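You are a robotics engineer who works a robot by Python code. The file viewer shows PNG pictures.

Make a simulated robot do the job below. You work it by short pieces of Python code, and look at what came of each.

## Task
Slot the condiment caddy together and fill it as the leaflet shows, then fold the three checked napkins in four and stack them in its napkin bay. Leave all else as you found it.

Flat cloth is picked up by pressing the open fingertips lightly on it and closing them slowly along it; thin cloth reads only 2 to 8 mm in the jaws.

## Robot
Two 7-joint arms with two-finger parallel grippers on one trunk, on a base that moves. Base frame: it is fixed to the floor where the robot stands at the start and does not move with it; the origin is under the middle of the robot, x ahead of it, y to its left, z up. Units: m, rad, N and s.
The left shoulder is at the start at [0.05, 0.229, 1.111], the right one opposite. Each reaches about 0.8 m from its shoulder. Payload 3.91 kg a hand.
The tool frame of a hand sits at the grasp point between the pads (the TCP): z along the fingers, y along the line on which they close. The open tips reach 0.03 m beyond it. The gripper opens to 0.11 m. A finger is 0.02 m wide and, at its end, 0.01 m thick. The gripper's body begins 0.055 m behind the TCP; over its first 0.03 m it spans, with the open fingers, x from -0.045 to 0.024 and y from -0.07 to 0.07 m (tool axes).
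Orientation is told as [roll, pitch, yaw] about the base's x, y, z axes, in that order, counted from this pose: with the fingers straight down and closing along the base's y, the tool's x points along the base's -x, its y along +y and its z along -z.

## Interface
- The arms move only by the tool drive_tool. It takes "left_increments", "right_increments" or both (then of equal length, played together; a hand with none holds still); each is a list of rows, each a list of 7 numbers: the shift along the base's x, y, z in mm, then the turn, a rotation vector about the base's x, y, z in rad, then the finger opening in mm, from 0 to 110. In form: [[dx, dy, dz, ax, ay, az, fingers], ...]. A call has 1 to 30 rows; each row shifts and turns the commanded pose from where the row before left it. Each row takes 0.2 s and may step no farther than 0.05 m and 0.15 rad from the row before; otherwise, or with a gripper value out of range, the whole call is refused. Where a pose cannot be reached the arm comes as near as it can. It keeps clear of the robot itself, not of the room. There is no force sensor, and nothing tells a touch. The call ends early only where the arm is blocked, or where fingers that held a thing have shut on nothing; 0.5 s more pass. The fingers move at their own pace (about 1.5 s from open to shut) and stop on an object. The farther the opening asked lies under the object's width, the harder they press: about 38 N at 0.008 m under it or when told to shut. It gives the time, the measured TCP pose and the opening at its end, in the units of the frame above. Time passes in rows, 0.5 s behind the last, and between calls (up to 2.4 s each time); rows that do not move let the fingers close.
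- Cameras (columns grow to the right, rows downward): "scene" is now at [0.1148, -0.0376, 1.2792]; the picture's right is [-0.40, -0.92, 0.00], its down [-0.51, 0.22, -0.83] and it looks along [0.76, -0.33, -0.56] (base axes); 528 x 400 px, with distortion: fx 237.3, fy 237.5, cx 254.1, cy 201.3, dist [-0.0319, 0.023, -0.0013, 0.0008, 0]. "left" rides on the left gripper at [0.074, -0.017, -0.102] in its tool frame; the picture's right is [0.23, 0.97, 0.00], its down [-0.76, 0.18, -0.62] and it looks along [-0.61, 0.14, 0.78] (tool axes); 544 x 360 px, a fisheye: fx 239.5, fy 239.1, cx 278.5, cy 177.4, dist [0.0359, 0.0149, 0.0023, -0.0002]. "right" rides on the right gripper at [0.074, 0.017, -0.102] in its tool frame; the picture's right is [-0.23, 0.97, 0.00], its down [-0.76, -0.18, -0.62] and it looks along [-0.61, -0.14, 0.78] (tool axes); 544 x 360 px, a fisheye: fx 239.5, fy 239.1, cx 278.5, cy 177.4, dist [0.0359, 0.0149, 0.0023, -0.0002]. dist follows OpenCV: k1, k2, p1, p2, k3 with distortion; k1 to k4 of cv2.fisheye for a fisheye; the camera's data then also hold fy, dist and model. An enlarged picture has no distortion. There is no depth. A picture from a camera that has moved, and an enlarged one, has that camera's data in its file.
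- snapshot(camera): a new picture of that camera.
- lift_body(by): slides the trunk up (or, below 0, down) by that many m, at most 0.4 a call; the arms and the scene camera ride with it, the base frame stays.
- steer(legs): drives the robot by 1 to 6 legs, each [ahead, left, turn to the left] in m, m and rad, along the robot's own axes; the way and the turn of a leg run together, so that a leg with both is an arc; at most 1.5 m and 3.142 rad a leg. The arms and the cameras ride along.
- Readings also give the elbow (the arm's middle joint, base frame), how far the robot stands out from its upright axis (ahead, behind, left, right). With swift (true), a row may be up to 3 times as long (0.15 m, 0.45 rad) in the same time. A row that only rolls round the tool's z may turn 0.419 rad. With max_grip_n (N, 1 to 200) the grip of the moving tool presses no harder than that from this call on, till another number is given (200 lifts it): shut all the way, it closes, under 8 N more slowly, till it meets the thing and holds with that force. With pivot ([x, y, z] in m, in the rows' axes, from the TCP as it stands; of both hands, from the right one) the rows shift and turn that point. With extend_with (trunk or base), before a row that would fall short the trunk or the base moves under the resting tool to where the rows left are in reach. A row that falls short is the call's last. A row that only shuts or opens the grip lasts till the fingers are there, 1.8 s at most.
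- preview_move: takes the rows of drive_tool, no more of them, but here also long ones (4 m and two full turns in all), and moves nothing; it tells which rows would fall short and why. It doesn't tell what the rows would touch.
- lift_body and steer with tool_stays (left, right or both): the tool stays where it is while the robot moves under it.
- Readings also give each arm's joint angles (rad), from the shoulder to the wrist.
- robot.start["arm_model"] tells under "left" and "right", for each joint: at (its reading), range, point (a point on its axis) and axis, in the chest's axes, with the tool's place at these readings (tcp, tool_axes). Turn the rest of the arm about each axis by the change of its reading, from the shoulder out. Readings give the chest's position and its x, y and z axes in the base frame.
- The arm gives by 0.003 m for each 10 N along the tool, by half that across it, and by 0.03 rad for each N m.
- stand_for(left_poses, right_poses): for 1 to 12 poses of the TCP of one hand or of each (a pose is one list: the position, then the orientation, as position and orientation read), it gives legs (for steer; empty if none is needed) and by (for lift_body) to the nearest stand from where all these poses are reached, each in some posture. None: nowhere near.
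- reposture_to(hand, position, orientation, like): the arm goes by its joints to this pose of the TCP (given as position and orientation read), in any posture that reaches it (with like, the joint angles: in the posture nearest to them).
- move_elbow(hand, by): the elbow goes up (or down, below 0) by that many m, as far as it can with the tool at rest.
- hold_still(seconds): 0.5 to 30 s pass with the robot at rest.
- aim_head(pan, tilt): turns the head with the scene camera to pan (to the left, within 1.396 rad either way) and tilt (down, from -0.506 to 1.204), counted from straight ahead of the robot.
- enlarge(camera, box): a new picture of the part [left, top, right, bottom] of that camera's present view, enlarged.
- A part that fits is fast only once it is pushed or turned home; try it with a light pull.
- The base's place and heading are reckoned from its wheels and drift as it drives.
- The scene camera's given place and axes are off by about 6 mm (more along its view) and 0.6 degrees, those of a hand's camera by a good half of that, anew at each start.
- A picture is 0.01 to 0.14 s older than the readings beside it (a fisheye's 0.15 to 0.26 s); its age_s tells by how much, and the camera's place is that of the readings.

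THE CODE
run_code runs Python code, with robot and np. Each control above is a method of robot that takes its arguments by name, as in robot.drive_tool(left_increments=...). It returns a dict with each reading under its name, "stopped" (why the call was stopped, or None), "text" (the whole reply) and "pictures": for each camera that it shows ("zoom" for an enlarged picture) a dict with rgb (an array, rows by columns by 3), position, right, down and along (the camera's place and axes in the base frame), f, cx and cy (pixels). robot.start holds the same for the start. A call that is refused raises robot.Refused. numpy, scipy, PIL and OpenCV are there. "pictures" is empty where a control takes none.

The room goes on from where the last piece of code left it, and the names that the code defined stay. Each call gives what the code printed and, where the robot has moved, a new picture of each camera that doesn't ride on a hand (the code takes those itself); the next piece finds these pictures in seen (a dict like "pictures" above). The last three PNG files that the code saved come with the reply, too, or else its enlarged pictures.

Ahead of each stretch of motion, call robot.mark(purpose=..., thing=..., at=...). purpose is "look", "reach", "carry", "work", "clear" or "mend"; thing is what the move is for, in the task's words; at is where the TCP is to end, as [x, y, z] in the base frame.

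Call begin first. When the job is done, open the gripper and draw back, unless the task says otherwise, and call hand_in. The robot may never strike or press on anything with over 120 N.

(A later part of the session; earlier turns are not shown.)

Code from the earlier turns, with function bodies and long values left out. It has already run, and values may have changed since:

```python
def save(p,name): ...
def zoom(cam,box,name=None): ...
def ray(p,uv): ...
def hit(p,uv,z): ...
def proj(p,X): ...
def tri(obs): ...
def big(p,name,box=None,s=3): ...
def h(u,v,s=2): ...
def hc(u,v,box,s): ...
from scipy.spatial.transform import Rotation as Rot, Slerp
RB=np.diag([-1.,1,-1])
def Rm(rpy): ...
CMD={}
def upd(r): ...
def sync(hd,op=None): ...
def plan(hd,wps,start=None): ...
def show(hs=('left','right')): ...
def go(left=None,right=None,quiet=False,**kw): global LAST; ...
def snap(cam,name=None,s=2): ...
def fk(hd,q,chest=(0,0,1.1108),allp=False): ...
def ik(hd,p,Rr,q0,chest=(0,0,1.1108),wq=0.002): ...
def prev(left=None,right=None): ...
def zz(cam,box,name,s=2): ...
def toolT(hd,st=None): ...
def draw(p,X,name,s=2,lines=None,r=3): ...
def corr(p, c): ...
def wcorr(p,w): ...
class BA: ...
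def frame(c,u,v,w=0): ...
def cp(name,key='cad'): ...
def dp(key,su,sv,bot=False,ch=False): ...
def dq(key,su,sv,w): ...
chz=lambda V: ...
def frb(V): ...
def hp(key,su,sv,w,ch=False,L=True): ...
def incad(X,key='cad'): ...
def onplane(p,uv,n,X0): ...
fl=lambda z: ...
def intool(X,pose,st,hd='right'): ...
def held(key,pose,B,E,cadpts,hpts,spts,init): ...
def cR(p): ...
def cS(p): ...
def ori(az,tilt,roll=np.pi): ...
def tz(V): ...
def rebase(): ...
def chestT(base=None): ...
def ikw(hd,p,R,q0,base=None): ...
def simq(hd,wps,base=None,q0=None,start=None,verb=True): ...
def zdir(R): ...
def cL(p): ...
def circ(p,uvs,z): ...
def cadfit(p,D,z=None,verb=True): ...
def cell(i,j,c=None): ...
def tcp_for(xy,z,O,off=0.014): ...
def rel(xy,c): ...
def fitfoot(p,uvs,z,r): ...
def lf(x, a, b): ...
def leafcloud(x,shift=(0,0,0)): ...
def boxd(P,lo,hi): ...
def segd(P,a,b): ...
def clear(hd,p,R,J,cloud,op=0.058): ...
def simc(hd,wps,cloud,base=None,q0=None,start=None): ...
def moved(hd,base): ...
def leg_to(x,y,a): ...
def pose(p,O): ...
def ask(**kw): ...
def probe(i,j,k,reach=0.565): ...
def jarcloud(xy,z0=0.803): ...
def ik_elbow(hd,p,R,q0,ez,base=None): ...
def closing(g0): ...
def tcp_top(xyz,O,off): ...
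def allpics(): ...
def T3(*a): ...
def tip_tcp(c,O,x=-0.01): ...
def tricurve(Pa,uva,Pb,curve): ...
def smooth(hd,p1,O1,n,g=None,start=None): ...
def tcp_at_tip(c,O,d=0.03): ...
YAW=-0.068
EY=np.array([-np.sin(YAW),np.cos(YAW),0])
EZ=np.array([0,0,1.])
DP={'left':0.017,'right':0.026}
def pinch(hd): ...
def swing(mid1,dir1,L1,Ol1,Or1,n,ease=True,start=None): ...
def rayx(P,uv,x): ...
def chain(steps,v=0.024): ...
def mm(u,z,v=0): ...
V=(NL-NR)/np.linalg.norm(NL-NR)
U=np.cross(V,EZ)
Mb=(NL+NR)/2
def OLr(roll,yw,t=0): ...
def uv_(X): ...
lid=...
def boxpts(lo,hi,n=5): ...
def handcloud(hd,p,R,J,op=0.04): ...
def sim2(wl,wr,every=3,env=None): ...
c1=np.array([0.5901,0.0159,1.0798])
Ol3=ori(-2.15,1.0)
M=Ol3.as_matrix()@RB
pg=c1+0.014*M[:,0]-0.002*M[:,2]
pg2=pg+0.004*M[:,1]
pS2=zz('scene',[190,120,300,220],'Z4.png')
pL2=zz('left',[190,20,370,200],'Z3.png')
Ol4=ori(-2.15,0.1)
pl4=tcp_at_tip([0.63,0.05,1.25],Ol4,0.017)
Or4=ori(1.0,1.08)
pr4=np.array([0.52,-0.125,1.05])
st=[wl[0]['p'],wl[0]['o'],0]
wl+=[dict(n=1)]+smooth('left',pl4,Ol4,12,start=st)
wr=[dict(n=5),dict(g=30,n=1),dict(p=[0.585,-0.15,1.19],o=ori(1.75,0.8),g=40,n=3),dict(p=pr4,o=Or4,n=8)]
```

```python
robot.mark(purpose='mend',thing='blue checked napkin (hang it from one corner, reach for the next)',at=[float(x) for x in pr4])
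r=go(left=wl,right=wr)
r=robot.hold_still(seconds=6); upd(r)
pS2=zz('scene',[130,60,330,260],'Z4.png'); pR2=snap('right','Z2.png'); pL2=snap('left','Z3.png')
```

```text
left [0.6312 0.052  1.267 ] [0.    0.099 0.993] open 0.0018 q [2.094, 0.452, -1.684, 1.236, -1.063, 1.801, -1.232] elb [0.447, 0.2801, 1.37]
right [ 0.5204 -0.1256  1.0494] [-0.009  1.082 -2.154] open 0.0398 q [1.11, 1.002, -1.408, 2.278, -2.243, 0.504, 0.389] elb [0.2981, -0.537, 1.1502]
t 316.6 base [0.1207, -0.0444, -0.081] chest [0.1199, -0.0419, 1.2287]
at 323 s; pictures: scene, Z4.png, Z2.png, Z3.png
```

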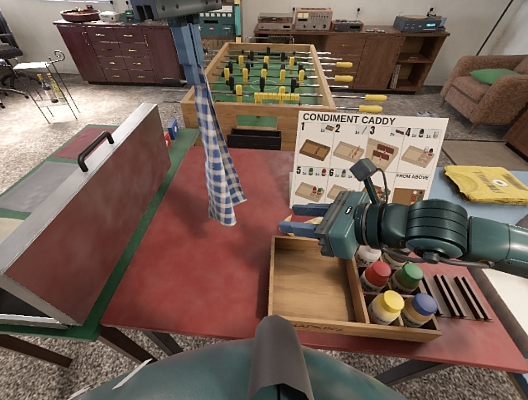

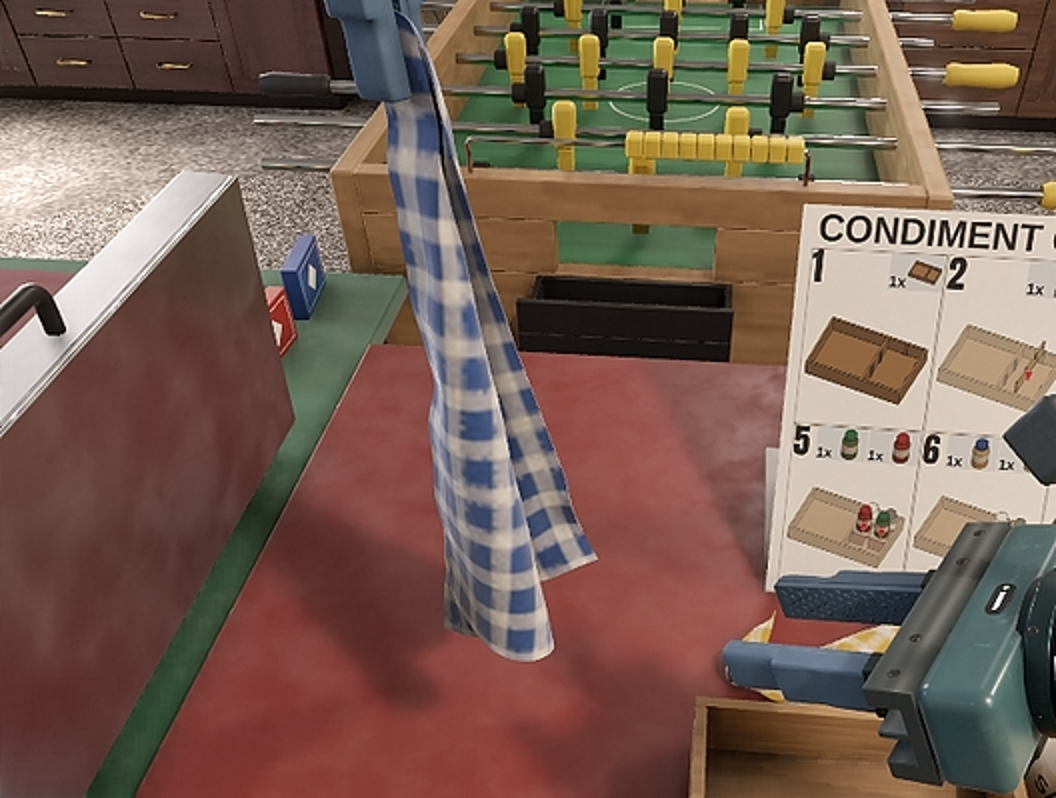

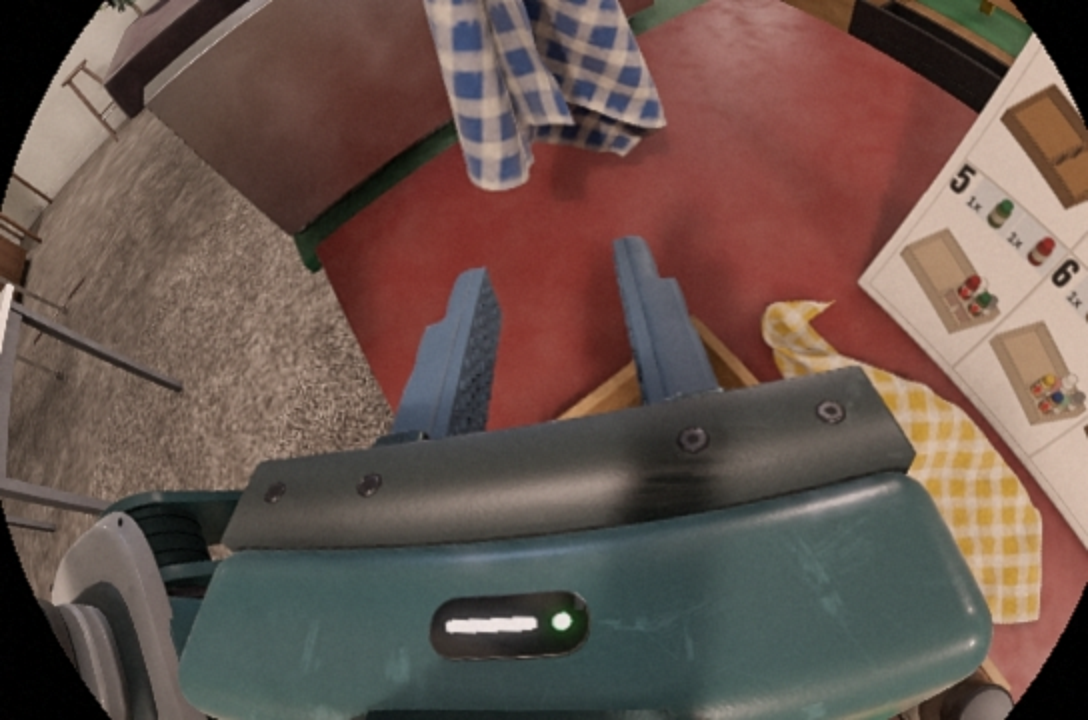

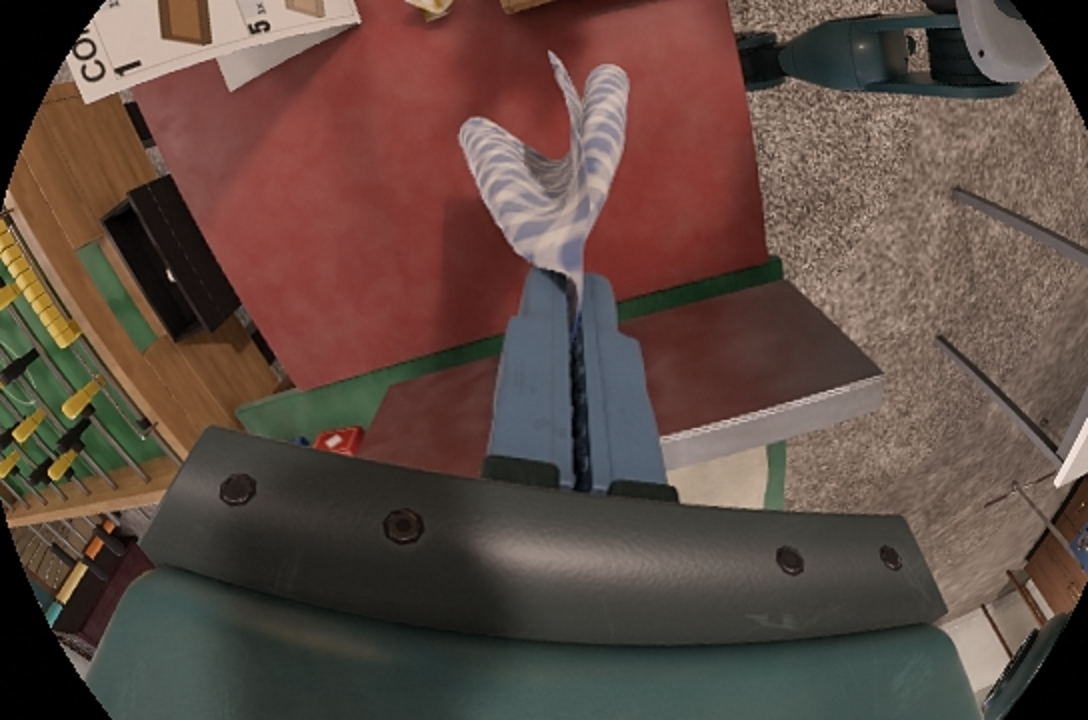

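```python
pS2=zz('scene',[185,160,275,240],'Z4.png'); pR2=zz('right',[205,0,345,110],'Z2.png'); pL2=zz('left',[215,10,335,160],'Z3.png')
```

```text
at 323 s; pictures: Z4.png, Z2.png, Z3.png
```

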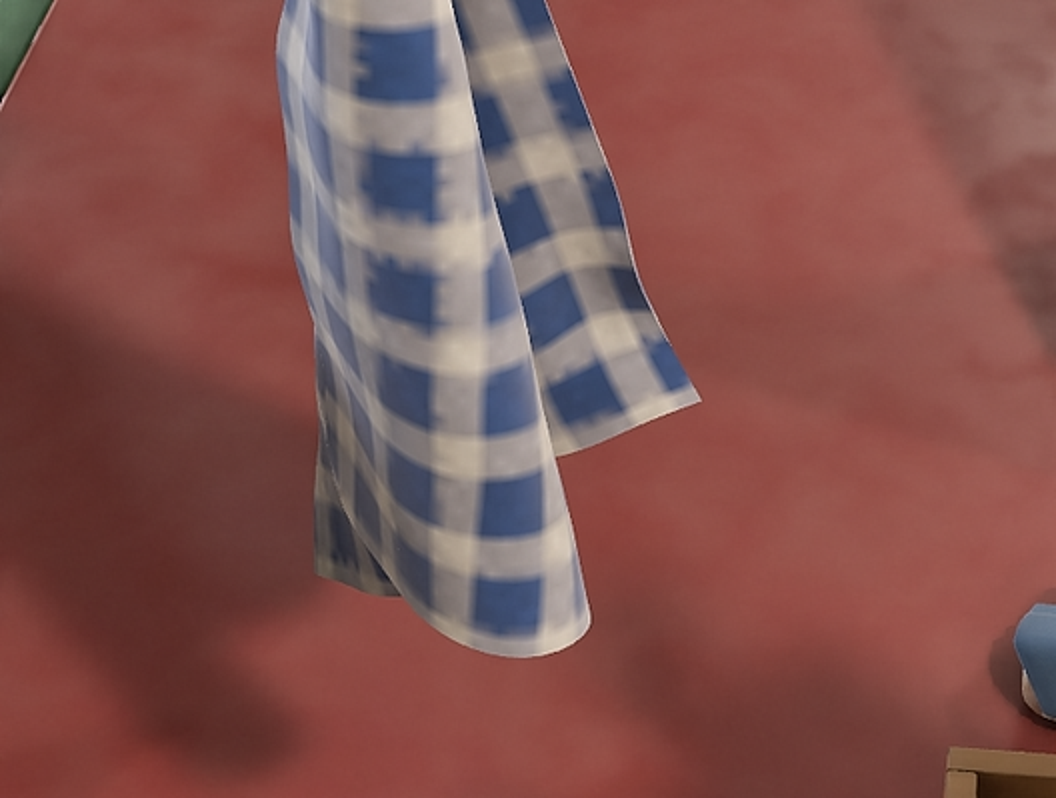

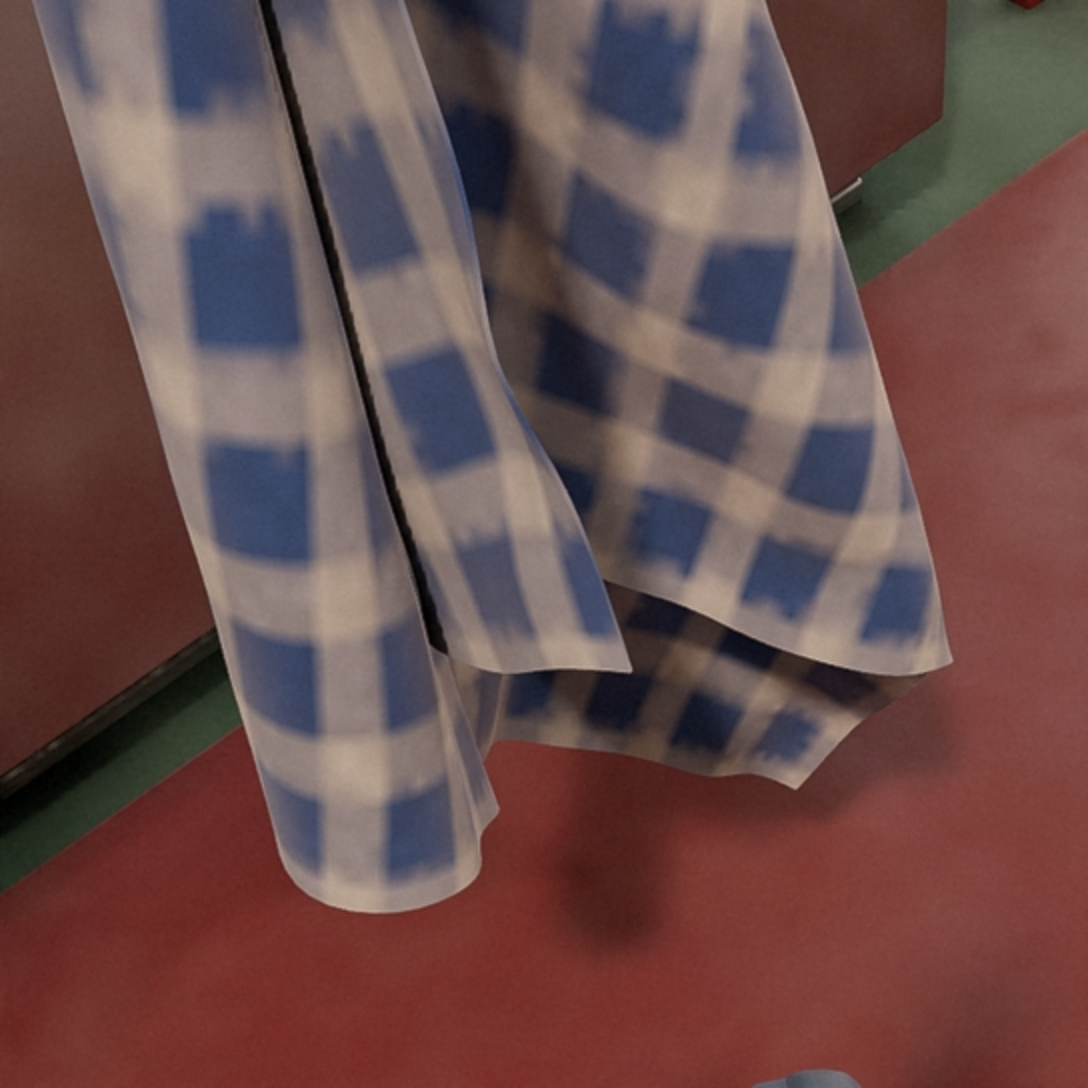

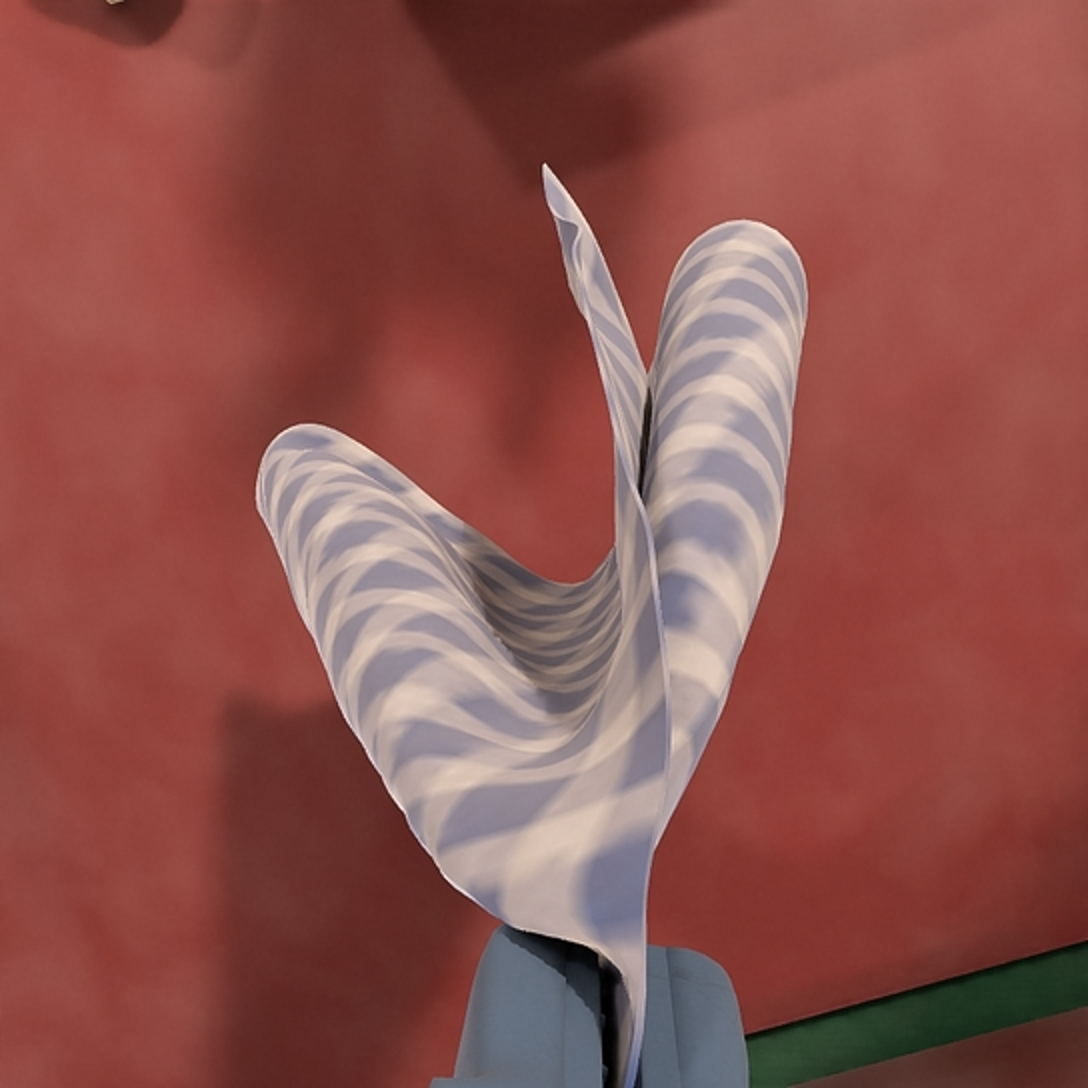

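```python
S_,L_,R_=cS(pS2),cL(pL2),cR(pR2)
c2,e=T3((S_,(701,401)),(R_,(632,672)),(L_,(545,163))); print(c2,e)
side=[(632,672),(605,585),(560,480),(500,370),(480,270),(460,170),(405,0)]; bot=[(632,672),(570,669),(500,673),(440,652)]
for uv in [(672,345),(640,285),(620,200),(585,105)]: print('side',tricurve(S_,uv,R_,side)[:2])
for uv in [(655,418),(605,440),(560,455)]: print('bot',tricurve(S_,uv,R_,bot)[:2])
print('lobe',T3((S_,(560,648)),(L_,(745,220)),(R_,(380,912))))
```

```text
[ 0.6014 -0.0269  1.0105] [0.0027, 0.0017, 0.0025]
side (array([ 0.6052, -0.0189,  1.0206]), [0.0, 0.0])
side (array([ 0.6037, -0.0129,  1.0389]), [0.0001, 0.0001])
side (array([ 0.6033, -0.0097,  1.0624]), [0.0, 0.0])
side (array([ 0.6062, -0.0036,  1.0822]), [0.0014, 0.0014])
bot (array([ 0.5876, -0.0161,  1.0163]), [0.0001, 0.0001])
bot (array([ 0.5928, -0.0045,  1.0051]), [0.0009, 0.0009])
bot (array([0.5979, 0.0064, 0.9953]), [0.0012, 0.0012])
lobe (array([ 0.5613, -0.0001,  0.976 ]), [0.005, 0.0056, 0.0024])
at 323 s; pictures: none, as the robot has not moved
```

```python
Or5=ori(1.58,1.1); M=Or5.as_matrix()@RB
pg=c2+0.014*M[:,0]-0.002*M[:,2]; print(pg,M.T)
wr=[dict(p=pg-0.055*M[:,2],o=Or5,g=26)]
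sim2([dict(n=1)],wr+[dict(p=pg)],2)
robot.mark(purpose='reach',thing='blue checked napkin (second corner)',at=[float(x) for x in pg])
r=go(right=wr)
pS2=zz('scene',[195,160,295,240],'Z4.png'); pR2=zz('right',[190,20,370,200],'Z2.png'); pL2=zz('left',[215,0,335,150],'Z3.png')
```

```text
[ 0.6013 -0.0224  1.0238] [[-0.0042  0.4536  0.8912]
 [ 1.      0.0092  0.    ]
 [-0.0082  0.8912 -0.4536]]
2 L [0.631 0.051 1.267] [ 2.1  0.5 -1.7  1.2 -1.1  1.8 -1.2] R [ 0.553 -0.104  1.05 ] [ 1.2  0.9 -1.4  2.  -1.5  0.5 -0.4] err 0.0 hh 0.192 fing Lenv 0.209 upper Renv 0.165 box
4 L [0.631 0.051 1.267] [ 2.1  0.5 -1.7  1.2 -1.1  1.8 -1.2] R [ 0.585 -0.082  1.049] [ 1.1  0.7 -1.2  1.7 -1.2  0.8 -0.9] err 0.0 hh 0.158 fing Lenv 0.209 upper Renv 0.171 upper
6 L [0.631 0.051 1.267] [ 2.1  0.5 -1.7  1.2 -1.1  1.8 -1.2] R [ 0.602 -0.047  1.036] [ 1.1  0.5 -1.2  1.5 -1.1  0.9 -1. ] err 0.0 hh 0.126 fing Lenv 0.209 upper Renv 0.145 upper
7 L [0.631 0.051 1.267] [ 2.1  0.5 -1.7  1.2 -1.1  1.8 -1.2] R [ 0.601 -0.022  1.024] [ 1.1  0.5 -1.3  1.5 -1.1  0.9 -1. ] err 0.0 hh 0.112 fing Lenv 0.209 upper Renv 0.136 upper
right [ 0.6025 -0.0725  1.048 ] [-0.002  1.101 -1.564] open 0.0259 q [1.178, 0.595, -1.306, 1.553, -0.984, 0.878, -1.086] elb [0.388, -0.4511, 1.1311]
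t 324.1 base [0.1207, -0.0444, -0.081] chest [0.12, -0.0419, 1.2288]
at 324 s; pictures: scene, Z4.png, Z2.png, Z3.png
```

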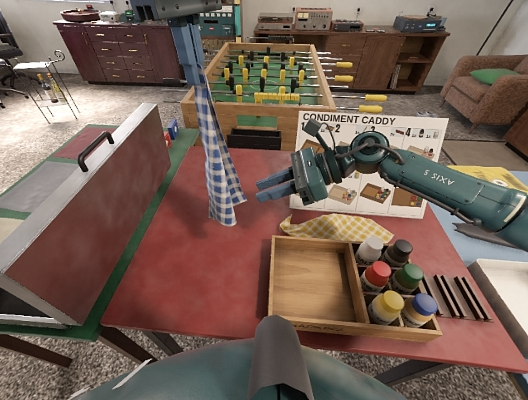

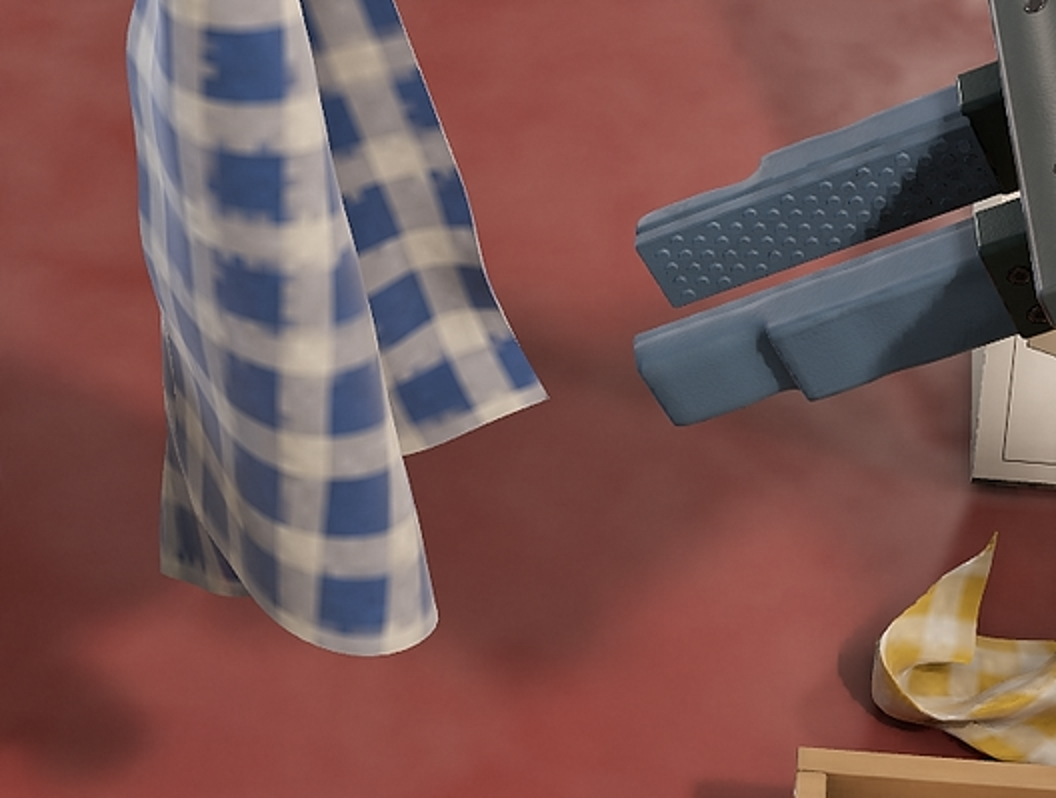

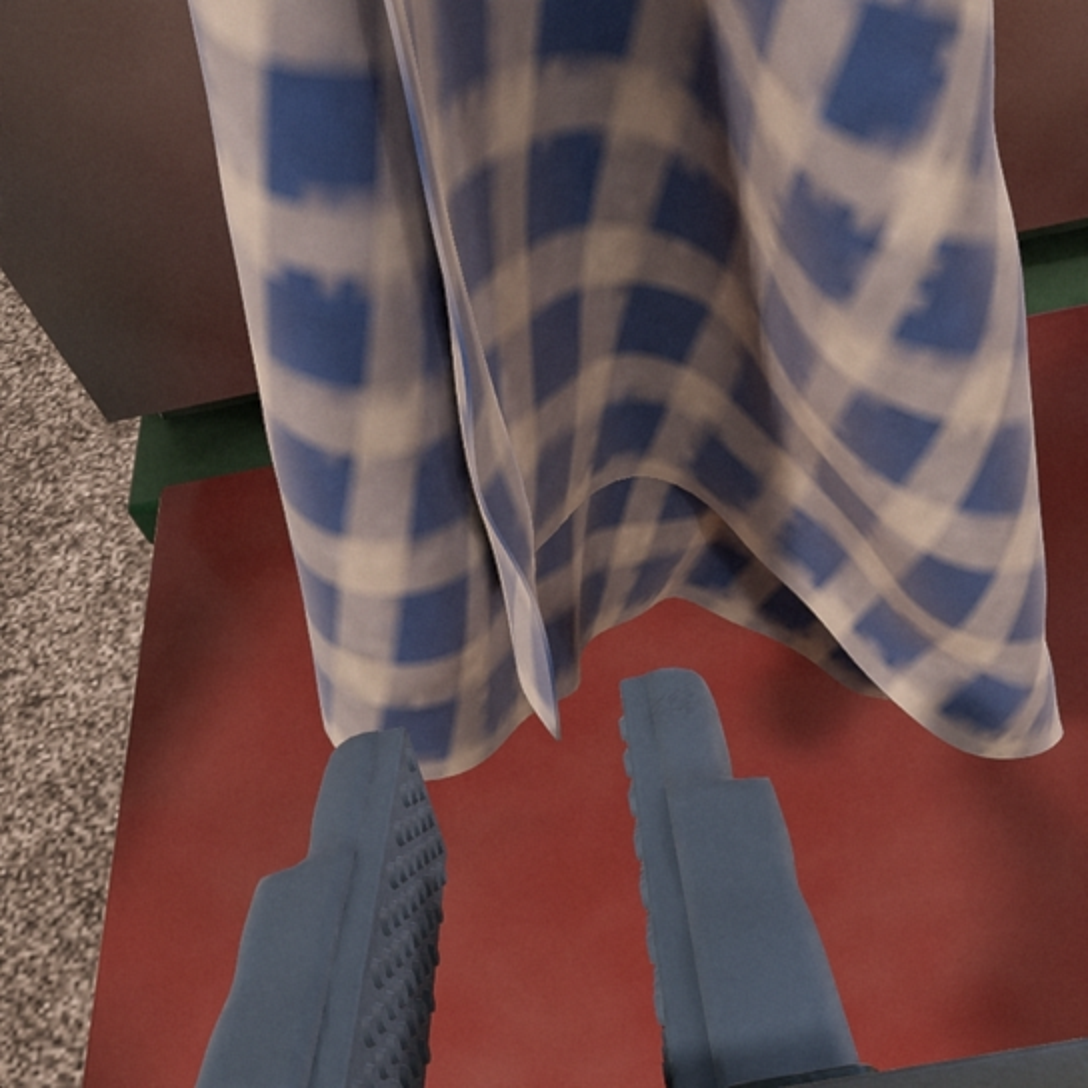

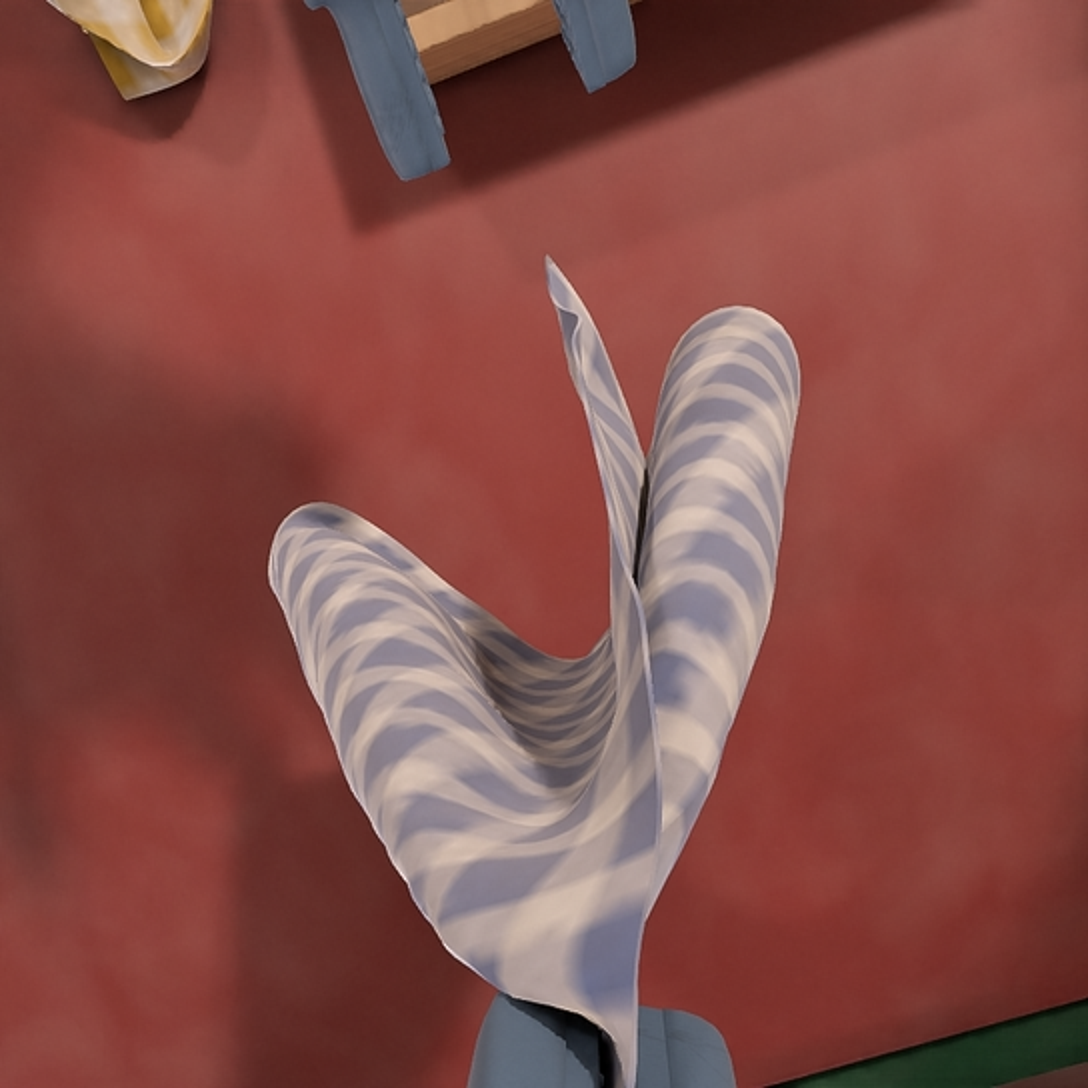

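```python
c2,e=T3((cS(pS2),(549,399)),(cR(pR2),(559,740))); print(c2,e)
pg=c2+0.014*M[:,0]-0.005*M[:,2]+0.002*M[:,1]
r=go(right=[dict(p=pg,n=3),dict(g=0,n=1)])
pS2=zz('scene',[195,160,295,240],'Z4.png'); pR2=zz('right',[190,20,370,200],'Z2.png')
```

```text
[ 0.603  -0.0236  1.008 ] [0.0015, 0.0015]
right [ 0.6062 -0.0226  1.0223] [-0.002  1.1   -1.566] open 0.0017 q [1.157, 0.461, -1.349, 1.478, -1.045, 0.801, -1.065] elb [0.4048, -0.4149, 1.1179]
t 326.0 base [0.1207, -0.0444, -0.081] chest [0.12, -0.0418, 1.2288]
at 326 s; pictures: scene, Z4.png, Z2.png
```

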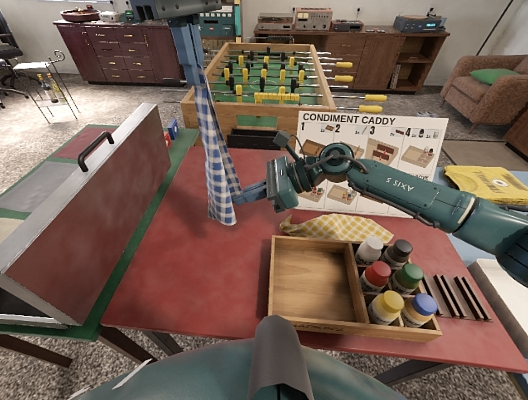

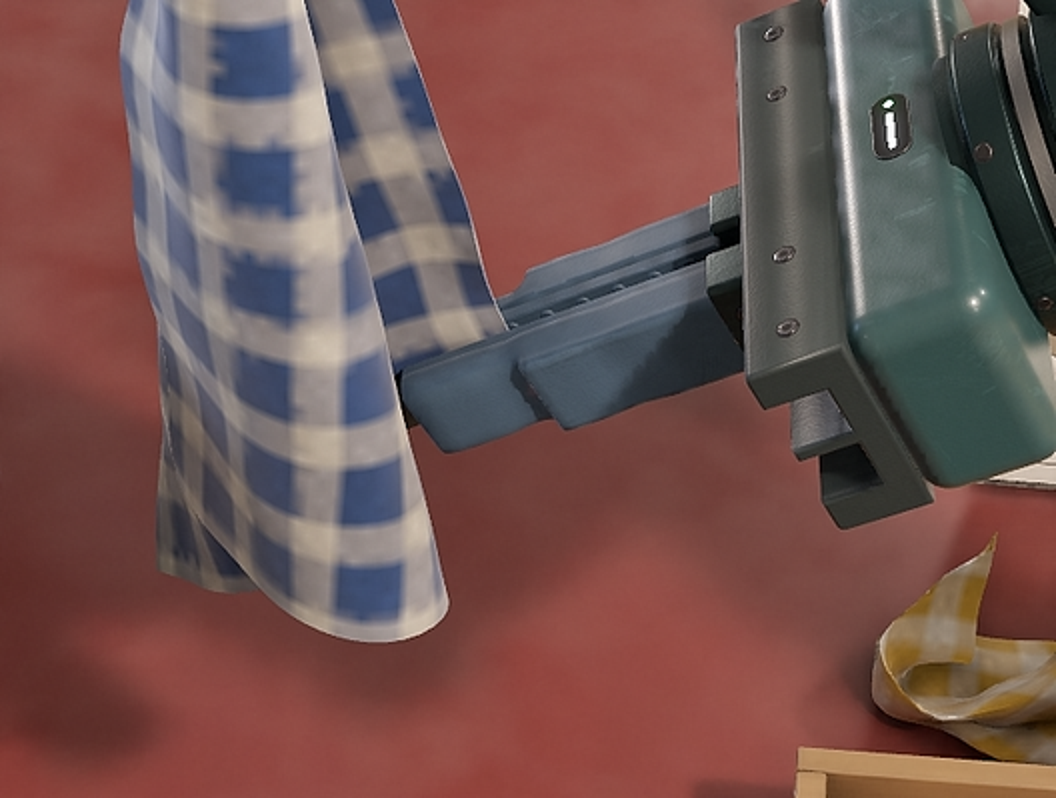

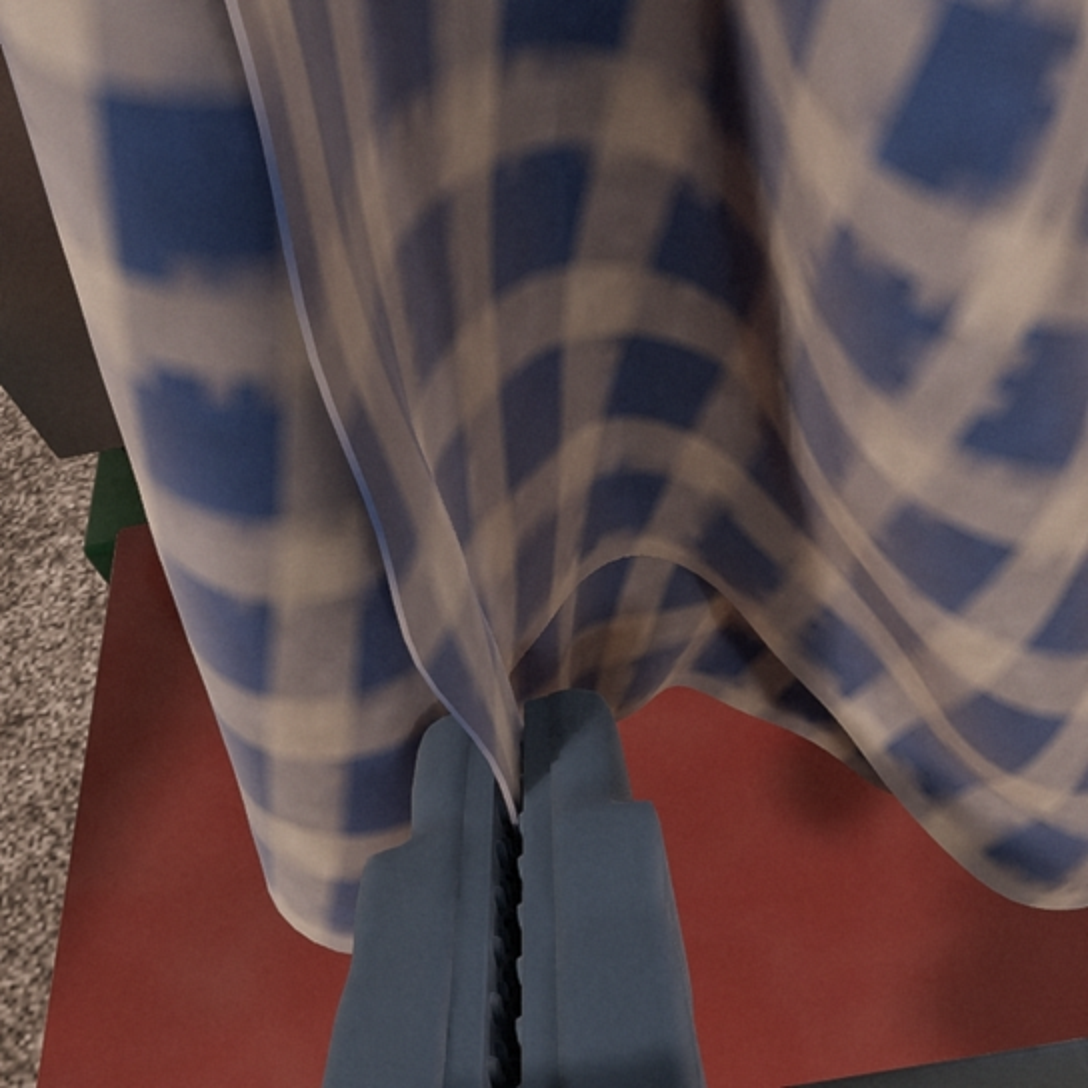

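```python
DP['left']=0.017; DP['right']=0.018
print(np.linalg.norm(pinch('left')-pinch('right')))
def ORr(roll,yw,t=0): return Rot.from_rotvec(-roll*np.array([-np.sin(yw),np.cos(yw),0]))*ori(np.pi/2+yw,t)
OlH=OLr(0,YAW,0.0); OrH=ORr(0,YAW,0.12)
M0=np.array([0.50,0.088,0])
WL,WR=swing(M0+EZ*1.15,EY,0.252,OlH,OrH,14)
sv={k:list(v) for k,v in CMD.items()}
CMD['left']=[WL[-1]['p'],OlH,0]; CMD['right']=[WR[-1]['p'],OrH,0]
W2=chain([(mm(-0.005,1.112),EY,0.254,OlH,OrH),(mm(0.03,1.072),EY,0.254,OlH,OrH),(mm(0.20,0.915),EY,0.254,OlH,OrH),(mm(0.135,0.912),EY,0.254,OLr(0.1,YAW,-0.05),ORr(0.1,YAW,0.2)),(mm(0.06,0.878),EY,0.252,OLr(0.2,YAW,-0.15),ORr(0.2,YAW,0.2)),(mm(0.025,0.825),EY,0.251,OLr(0.25,YAW,-0.22),ORr(0.3,YAW,0.2))])
CMD.update(sv)
sim2(WL+W2[0],WR+W2[1],4); r=prev(left=WL,right=WR)
```

```text
0.2432111382545354
4 L [0.604 0.103 1.257] [ 2.1  0.6 -1.7  1.5 -1.1  1.8 -1.1] R [ 0.576 -0.04   1.044] [ 1.4  0.5 -1.5  1.7 -1.2  0.8 -0.7] err 0.0 hh 0.115 fing Lenv 0.205 upper Renv 0.157 box
8 L [0.561 0.167 1.224] [ 2.2  0.9 -1.8  1.8 -1.1  1.8 -0.9] R [ 0.535 -0.053  1.094] [ 1.7  0.5 -1.6  1.8 -1.3  1.1 -0.3] err 0.0 hh 0.095 cam Lenv 0.180 fing Renv 0.181 fing
12 L [0.521 0.206 1.181] [ 2.2  1.1 -1.8  2.  -1.2  1.7 -0.7] R [ 0.501 -0.046  1.15 ] [ 1.9  0.3 -1.6  1.8 -1.2  1.4 -0.1] err 0.0 hh 0.052 cam Lenv 0.132 fing Renv 0.227 fing
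16 L [0.504 0.215 1.129] [ 2.1  1.2 -1.9  2.1 -1.3  1.6 -0.6] R [ 0.486 -0.041  1.13 ] [ 1.9  0.3 -1.6  1.8 -1.2  1.4 -0. ] err 0.0 hh 0.042 cam Lenv 0.092 fing Renv 0.249 fing
20 L [0.556 0.212 1.073] [ 2.   1.1 -1.9  2.  -1.4  1.5 -0.7] R [ 0.538 -0.044  1.074] [ 1.8  0.2 -1.7  1.7 -1.3  1.3 -0.2] err 0.0 hh 0.044 cam Lenv 0.078 fing Renv 0.193 fing
24 L [0.623 0.207 1.01 ] [ 1.8  0.9 -2.   1.7 -1.5  1.3 -0.8] R [ 0.606 -0.049  1.011] [ 1.7  0.2 -1.8  1.4 -1.4  1.3 -0.4] err 0.0 hh 0.044 cam Lenv 0.041 box Renv 0.132 fing
28 L [0.691 0.202 0.948] [ 1.6  0.7 -2.   1.3 -1.4  1.2 -1. ] R [ 0.674 -0.053  0.949] [ 1.5 -0.  -1.8  0.9 -1.4  1.2 -0.7] err 0.0 hh 0.044 cam Lenv 0.037 box Renv 0.077 fing
32 L [0.642 0.205 0.929] [ 1.6  0.9 -2.   1.6 -1.7  1.1 -0.8] R [ 0.624 -0.051  0.93 ] [ 1.5  0.2 -1.9  1.3 -1.6  1.  -0.4] err 0.0 hh 0.044 cam Lenv 0.040 box Renv 0.054 fing
36 L [0.565 0.207 0.894] [ 1.6  1.  -2.1  2.  -2.1  1.1 -0.4] R [ 0.548 -0.045  0.895] [ 1.5  0.2 -2.   1.7 -1.9  1.   0. ] err 0.0 hh 0.031 cam Lenv 0.041 fore Renv 0.032 fing
39 L [0.529 0.208 0.841] [ 1.5  0.9 -2.2  2.  -2.3  1.1 -0.1] R [ 0.511 -0.042  0.842] [ 1.4  0.2 -2.1  1.8 -2.3  1.   0.3] err 0.0 hh 0.019 cam Lenv 0.010 fore Renv 0.015 body
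every row is in reach
at 326 s; pictures: scene
```

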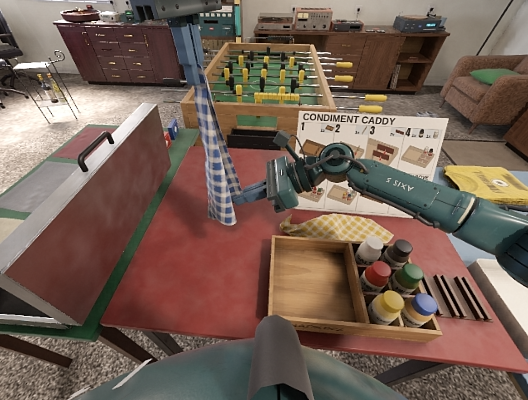

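```python
qc=np.array([1.393,1.065,-2.176,2.1,-2.559,1.052,-0.122]); Oc=Rm([-0.372,-0.155,1.503]); pc_=np.array([0.5179,0.2209,0.8425])
q_,e,J=ikw('left',pc_,Oc,qc); print(clear('left',pc_,Oc,J,lid,0.002),J[3],J[5])
pf=W2[0][-1]['p']; Of=W2[0][-1]['o']
for q3 in (-2.0,-2.2,-2.4,-2.55):
    q0=np.array([1.5+(-2.2-q3),0.9,q3,2.0,-2.3,1.1,-0.1]); q_,e,J=ikw('left',pf,Of,q0); print(q_.round(2),round(e,4),J[3].round(3),clear('left',pf,Of,J,lid,0.002))
for t,ro in ((-0.22,0.0),(-0.3,0.1),(-0.3,0.25)):
    O=OLr(ro,YAW,t); pp=mm(0.025,0.828)+EY*0.1255-0.017*zdir(O); q_,e,J=ikw('left',pp,O,np.array([1.5,0.9,-2.2,2.0,-2.3,1.1,-0.1])); print(t,ro,q_.round(2),J[3].round(3),clear('left',pp,O,J,lid,0.002))
```

```text
(np.float64(-0.010252327375109942), 'fore') [0.3685 0.4323 1.1889] [0.4473 0.1983 1.0174]
[ 1.35  0.96 -2.05  2.02 -2.35  1.2  -0.18] 0.0 [0.393 0.411 1.178] (np.float64(0.001209613248826305), 'fore')
[ 1.49  0.91 -2.23  2.02 -2.32  1.13 -0.1 ] 0.0 [0.408 0.4   1.2  ] (np.float64(0.011661499811181267), 'fore')
[ 1.6   0.84 -2.38  2.02 -2.3   1.05 -0.03] 0.0 [0.422 0.387 1.22 ] (np.float64(0.021521702737980528), 'fore')
[ 1.66  0.8  -2.47  2.02 -2.28  1.    0.03] 0.0 [0.431 0.376 1.234] (np.float64(0.028046284478960126), 'fore')
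-0.22 0.0 [ 1.51  0.85 -2.17  1.86 -1.94  1.17 -0.4 ] [0.421 0.386 1.203] (np.float64(0.02047044933465568), 'fore')
-0.3 0.1 [ 1.51  0.82 -2.21  1.92 -2.09  1.22 -0.23] [0.427 0.379 1.203] (np.float64(0.02541020997987771), 'fore')
-0.3 0.25 [ 1.49  0.85 -2.23  2.01 -2.31  1.22 -0.06] [0.42  0.388 1.199] (np.float64(0.019699236085651203), 'fore')
at 326 s; pictures: none, as the robot has not moved
```

```python
show()
print(M0,U,V,Mb,DP)
print(len(WL),WL[0],WL[-1])
```

```text
left [0.6315 0.0524 1.2666] [0.    0.099 0.993] open 0.0018 q [2.093, 0.454, -1.684, 1.236, -1.063, 1.801, -1.234] elb [0.447, 0.2801, 1.37]
right [ 0.6062 -0.0226  1.0223] [-0.002  1.1   -1.566] open 0.0017 q [1.157, 0.461, -1.349, 1.478, -1.045, 0.801, -1.065] elb [0.4048, -0.4149, 1.1179]
t 326.0 base [0.1207, -0.0444, -0.081] chest [0.12, -0.0418, 1.2288]
[0.5   0.088 0.   ] [ 0.9918 -0.1276  0.    ] [0.1276 0.9918 0.    ] [0.4918 0.1023 0.    ] {'left': 0.017, 'right': 0.018}
14 {'p': array([0.6263, 0.0608, 1.2661]), 'o': Rotation.from_matrix(array([[ 0.5268, -0.8484,  0.0515],
                            [ 0.8446,  0.5293,  0.0807],
                            [-0.0957,  0.001 ,  0.9954]])), 'n': 1} {'p': array([0.5086, 0.2137, 1.167 ]), 'o': Rotation.from_matrix(array([[ 0.0679, -0.9977,  0.    ],
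                            [ 0.9977,  0.0679, -0.    ],
                            [ 0.    ,  0.    ,  1.    ]])), 'n': 1}
at 326 s; pictures: none, as the robot has not moved
```

```python
sim2(WL,WR,3)
snap('scene','a.png')
```

```text
3 L [0.613 0.087 1.262] [ 2.1  0.6 -1.7  1.4 -1.1  1.8 -1.1] R [ 0.585 -0.035  1.036] [ 1.3  0.5 -1.5  1.6 -1.2  0.8 -0.8] err 0.0 hh 0.115 fing Lenv 0.206 upper Renv 0.157 box
6 L [0.584 0.136 1.244] [ 2.2  0.8 -1.7  1.6 -1.1  1.8 -1. ] R [ 0.556 -0.049  1.066] [ 1.5  0.5 -1.6  1.8 -1.3  0.9 -0.5] err 0.0 hh 0.125 cam Lenv 0.202 upper Renv 0.174 fing
9 L [0.55  0.18  1.213] [ 2.2  1.  -1.8  1.8 -1.1  1.8 -0.8] R [ 0.525 -0.053  1.109] [ 1.7  0.5 -1.6  1.8 -1.3  1.2 -0.2] err 0.0 hh 0.082 cam Lenv 0.167 fing Renv 0.200 fing
12 L [0.521 0.206 1.181] [ 2.2  1.1 -1.8  2.  -1.2  1.7 -0.7] R [ 0.501 -0.046  1.15 ] [ 1.9  0.3 -1.6  1.8 -1.2  1.4 -0.1] err 0.0 hh 0.052 cam Lenv 0.132 fing Renv 0.242 fing
14 L [0.509 0.214 1.167] [ 2.2  1.2 -1.8  2.1 -1.2  1.7 -0.7] R [ 0.491 -0.04   1.168] [ 2.   0.3 -1.6  1.8 -1.2  1.5 -0.1] err 0.0 hh 0.042 cam Lenv 0.117 fing Renv 0.278 fing
at 326 s; pictures: a.png
```

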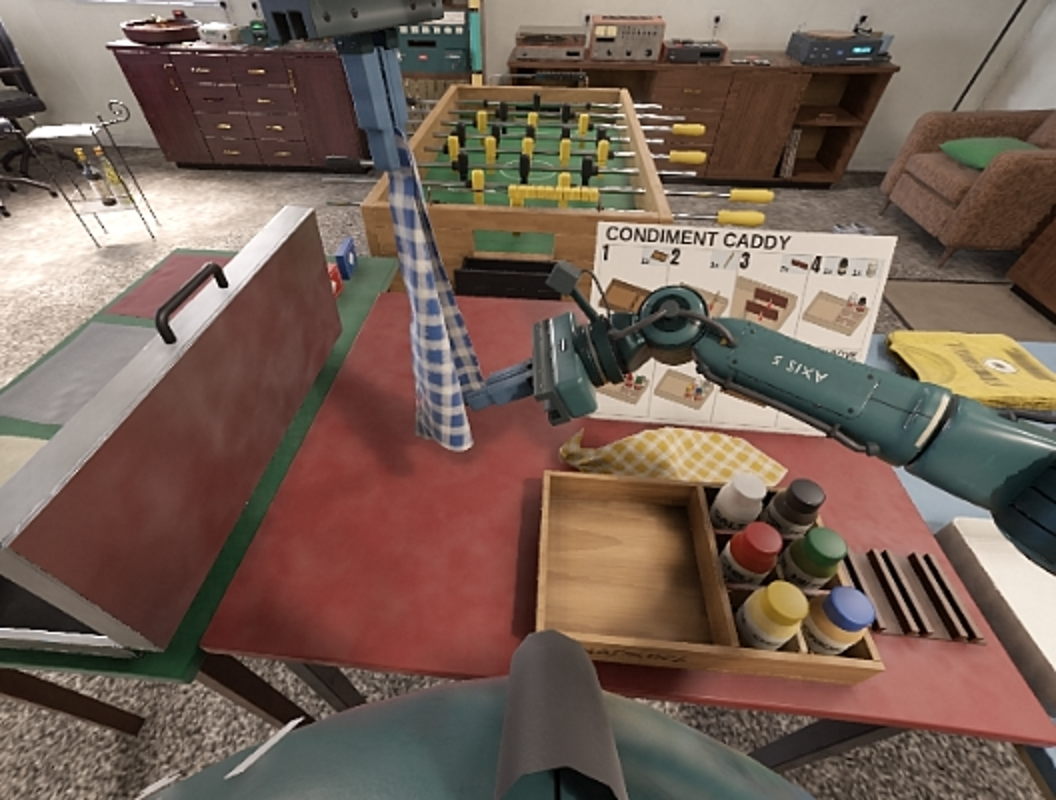

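```python
robot.mark(purpose='work',thing='blue checked napkin',at=[0.509,0.214,1.167])
go(WL,WR)
snap('scene','a.png')
```

```text
left [0.5086 0.2143 1.1669] [ 0.004 -0.006  1.503] open 0.0018 q [2.162, 1.161, -1.813, 2.066, -1.225, 1.731, -0.656] elb [0.3299, 0.449, 1.304]
right [ 0.4919 -0.0409  1.1673] [ 0.005  0.12  -1.637] open 0.0017 q [1.99, 0.264, -1.614, 1.77, -1.157, 1.438, -0.089] elb [0.4249, -0.3569, 1.3521]
t 329.7 base [0.1207, -0.0444, -0.081] chest [0.12, -0.0419, 1.229]
at 330 s; pictures: scene, a.png
```

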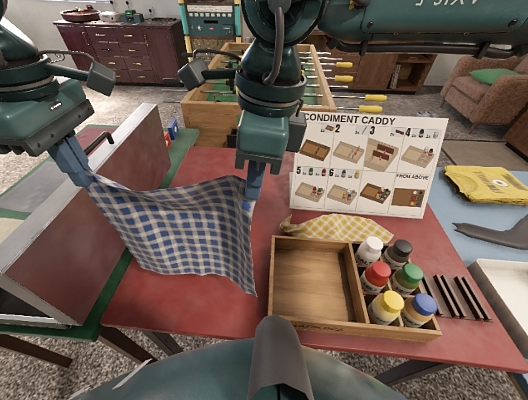

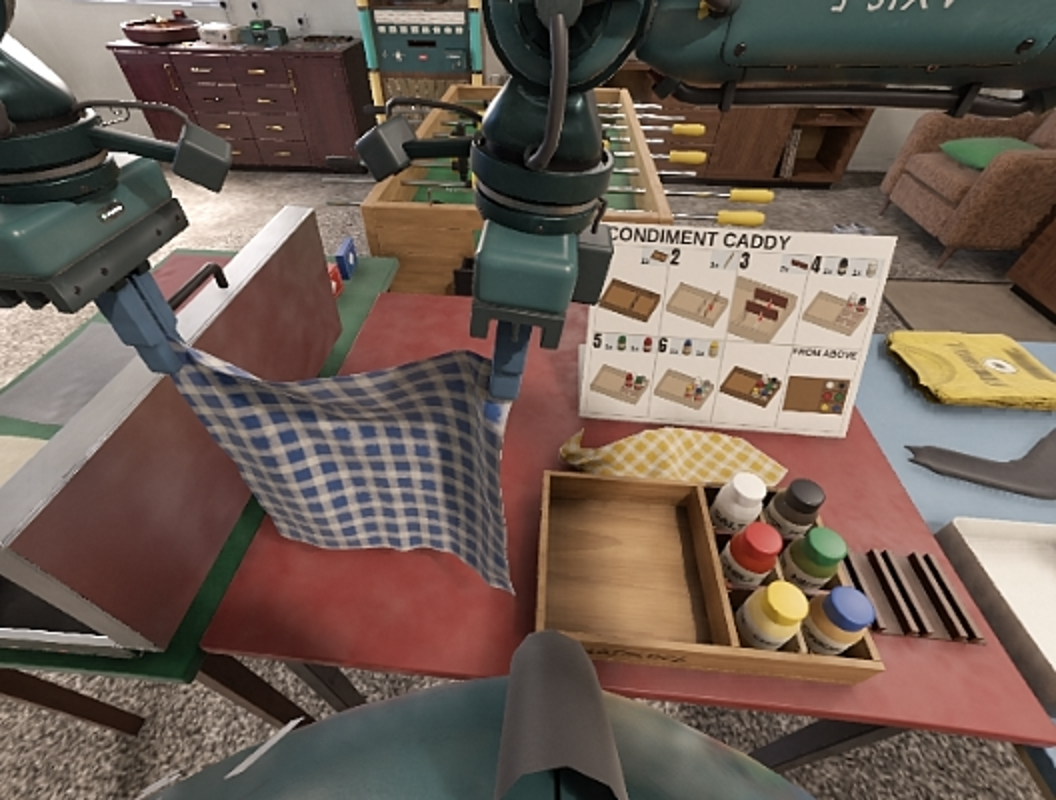

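```python
pS=snap('scene'); pL=snap('left','a.png'); pR=snap('right','b.png')
print(pinch('left'),pinch('right'))
```

```text
[0.5086 0.2137 1.15  ] [ 0.4914 -0.0377  1.15  ]
at 331 s; pictures: a.png, b.png
```

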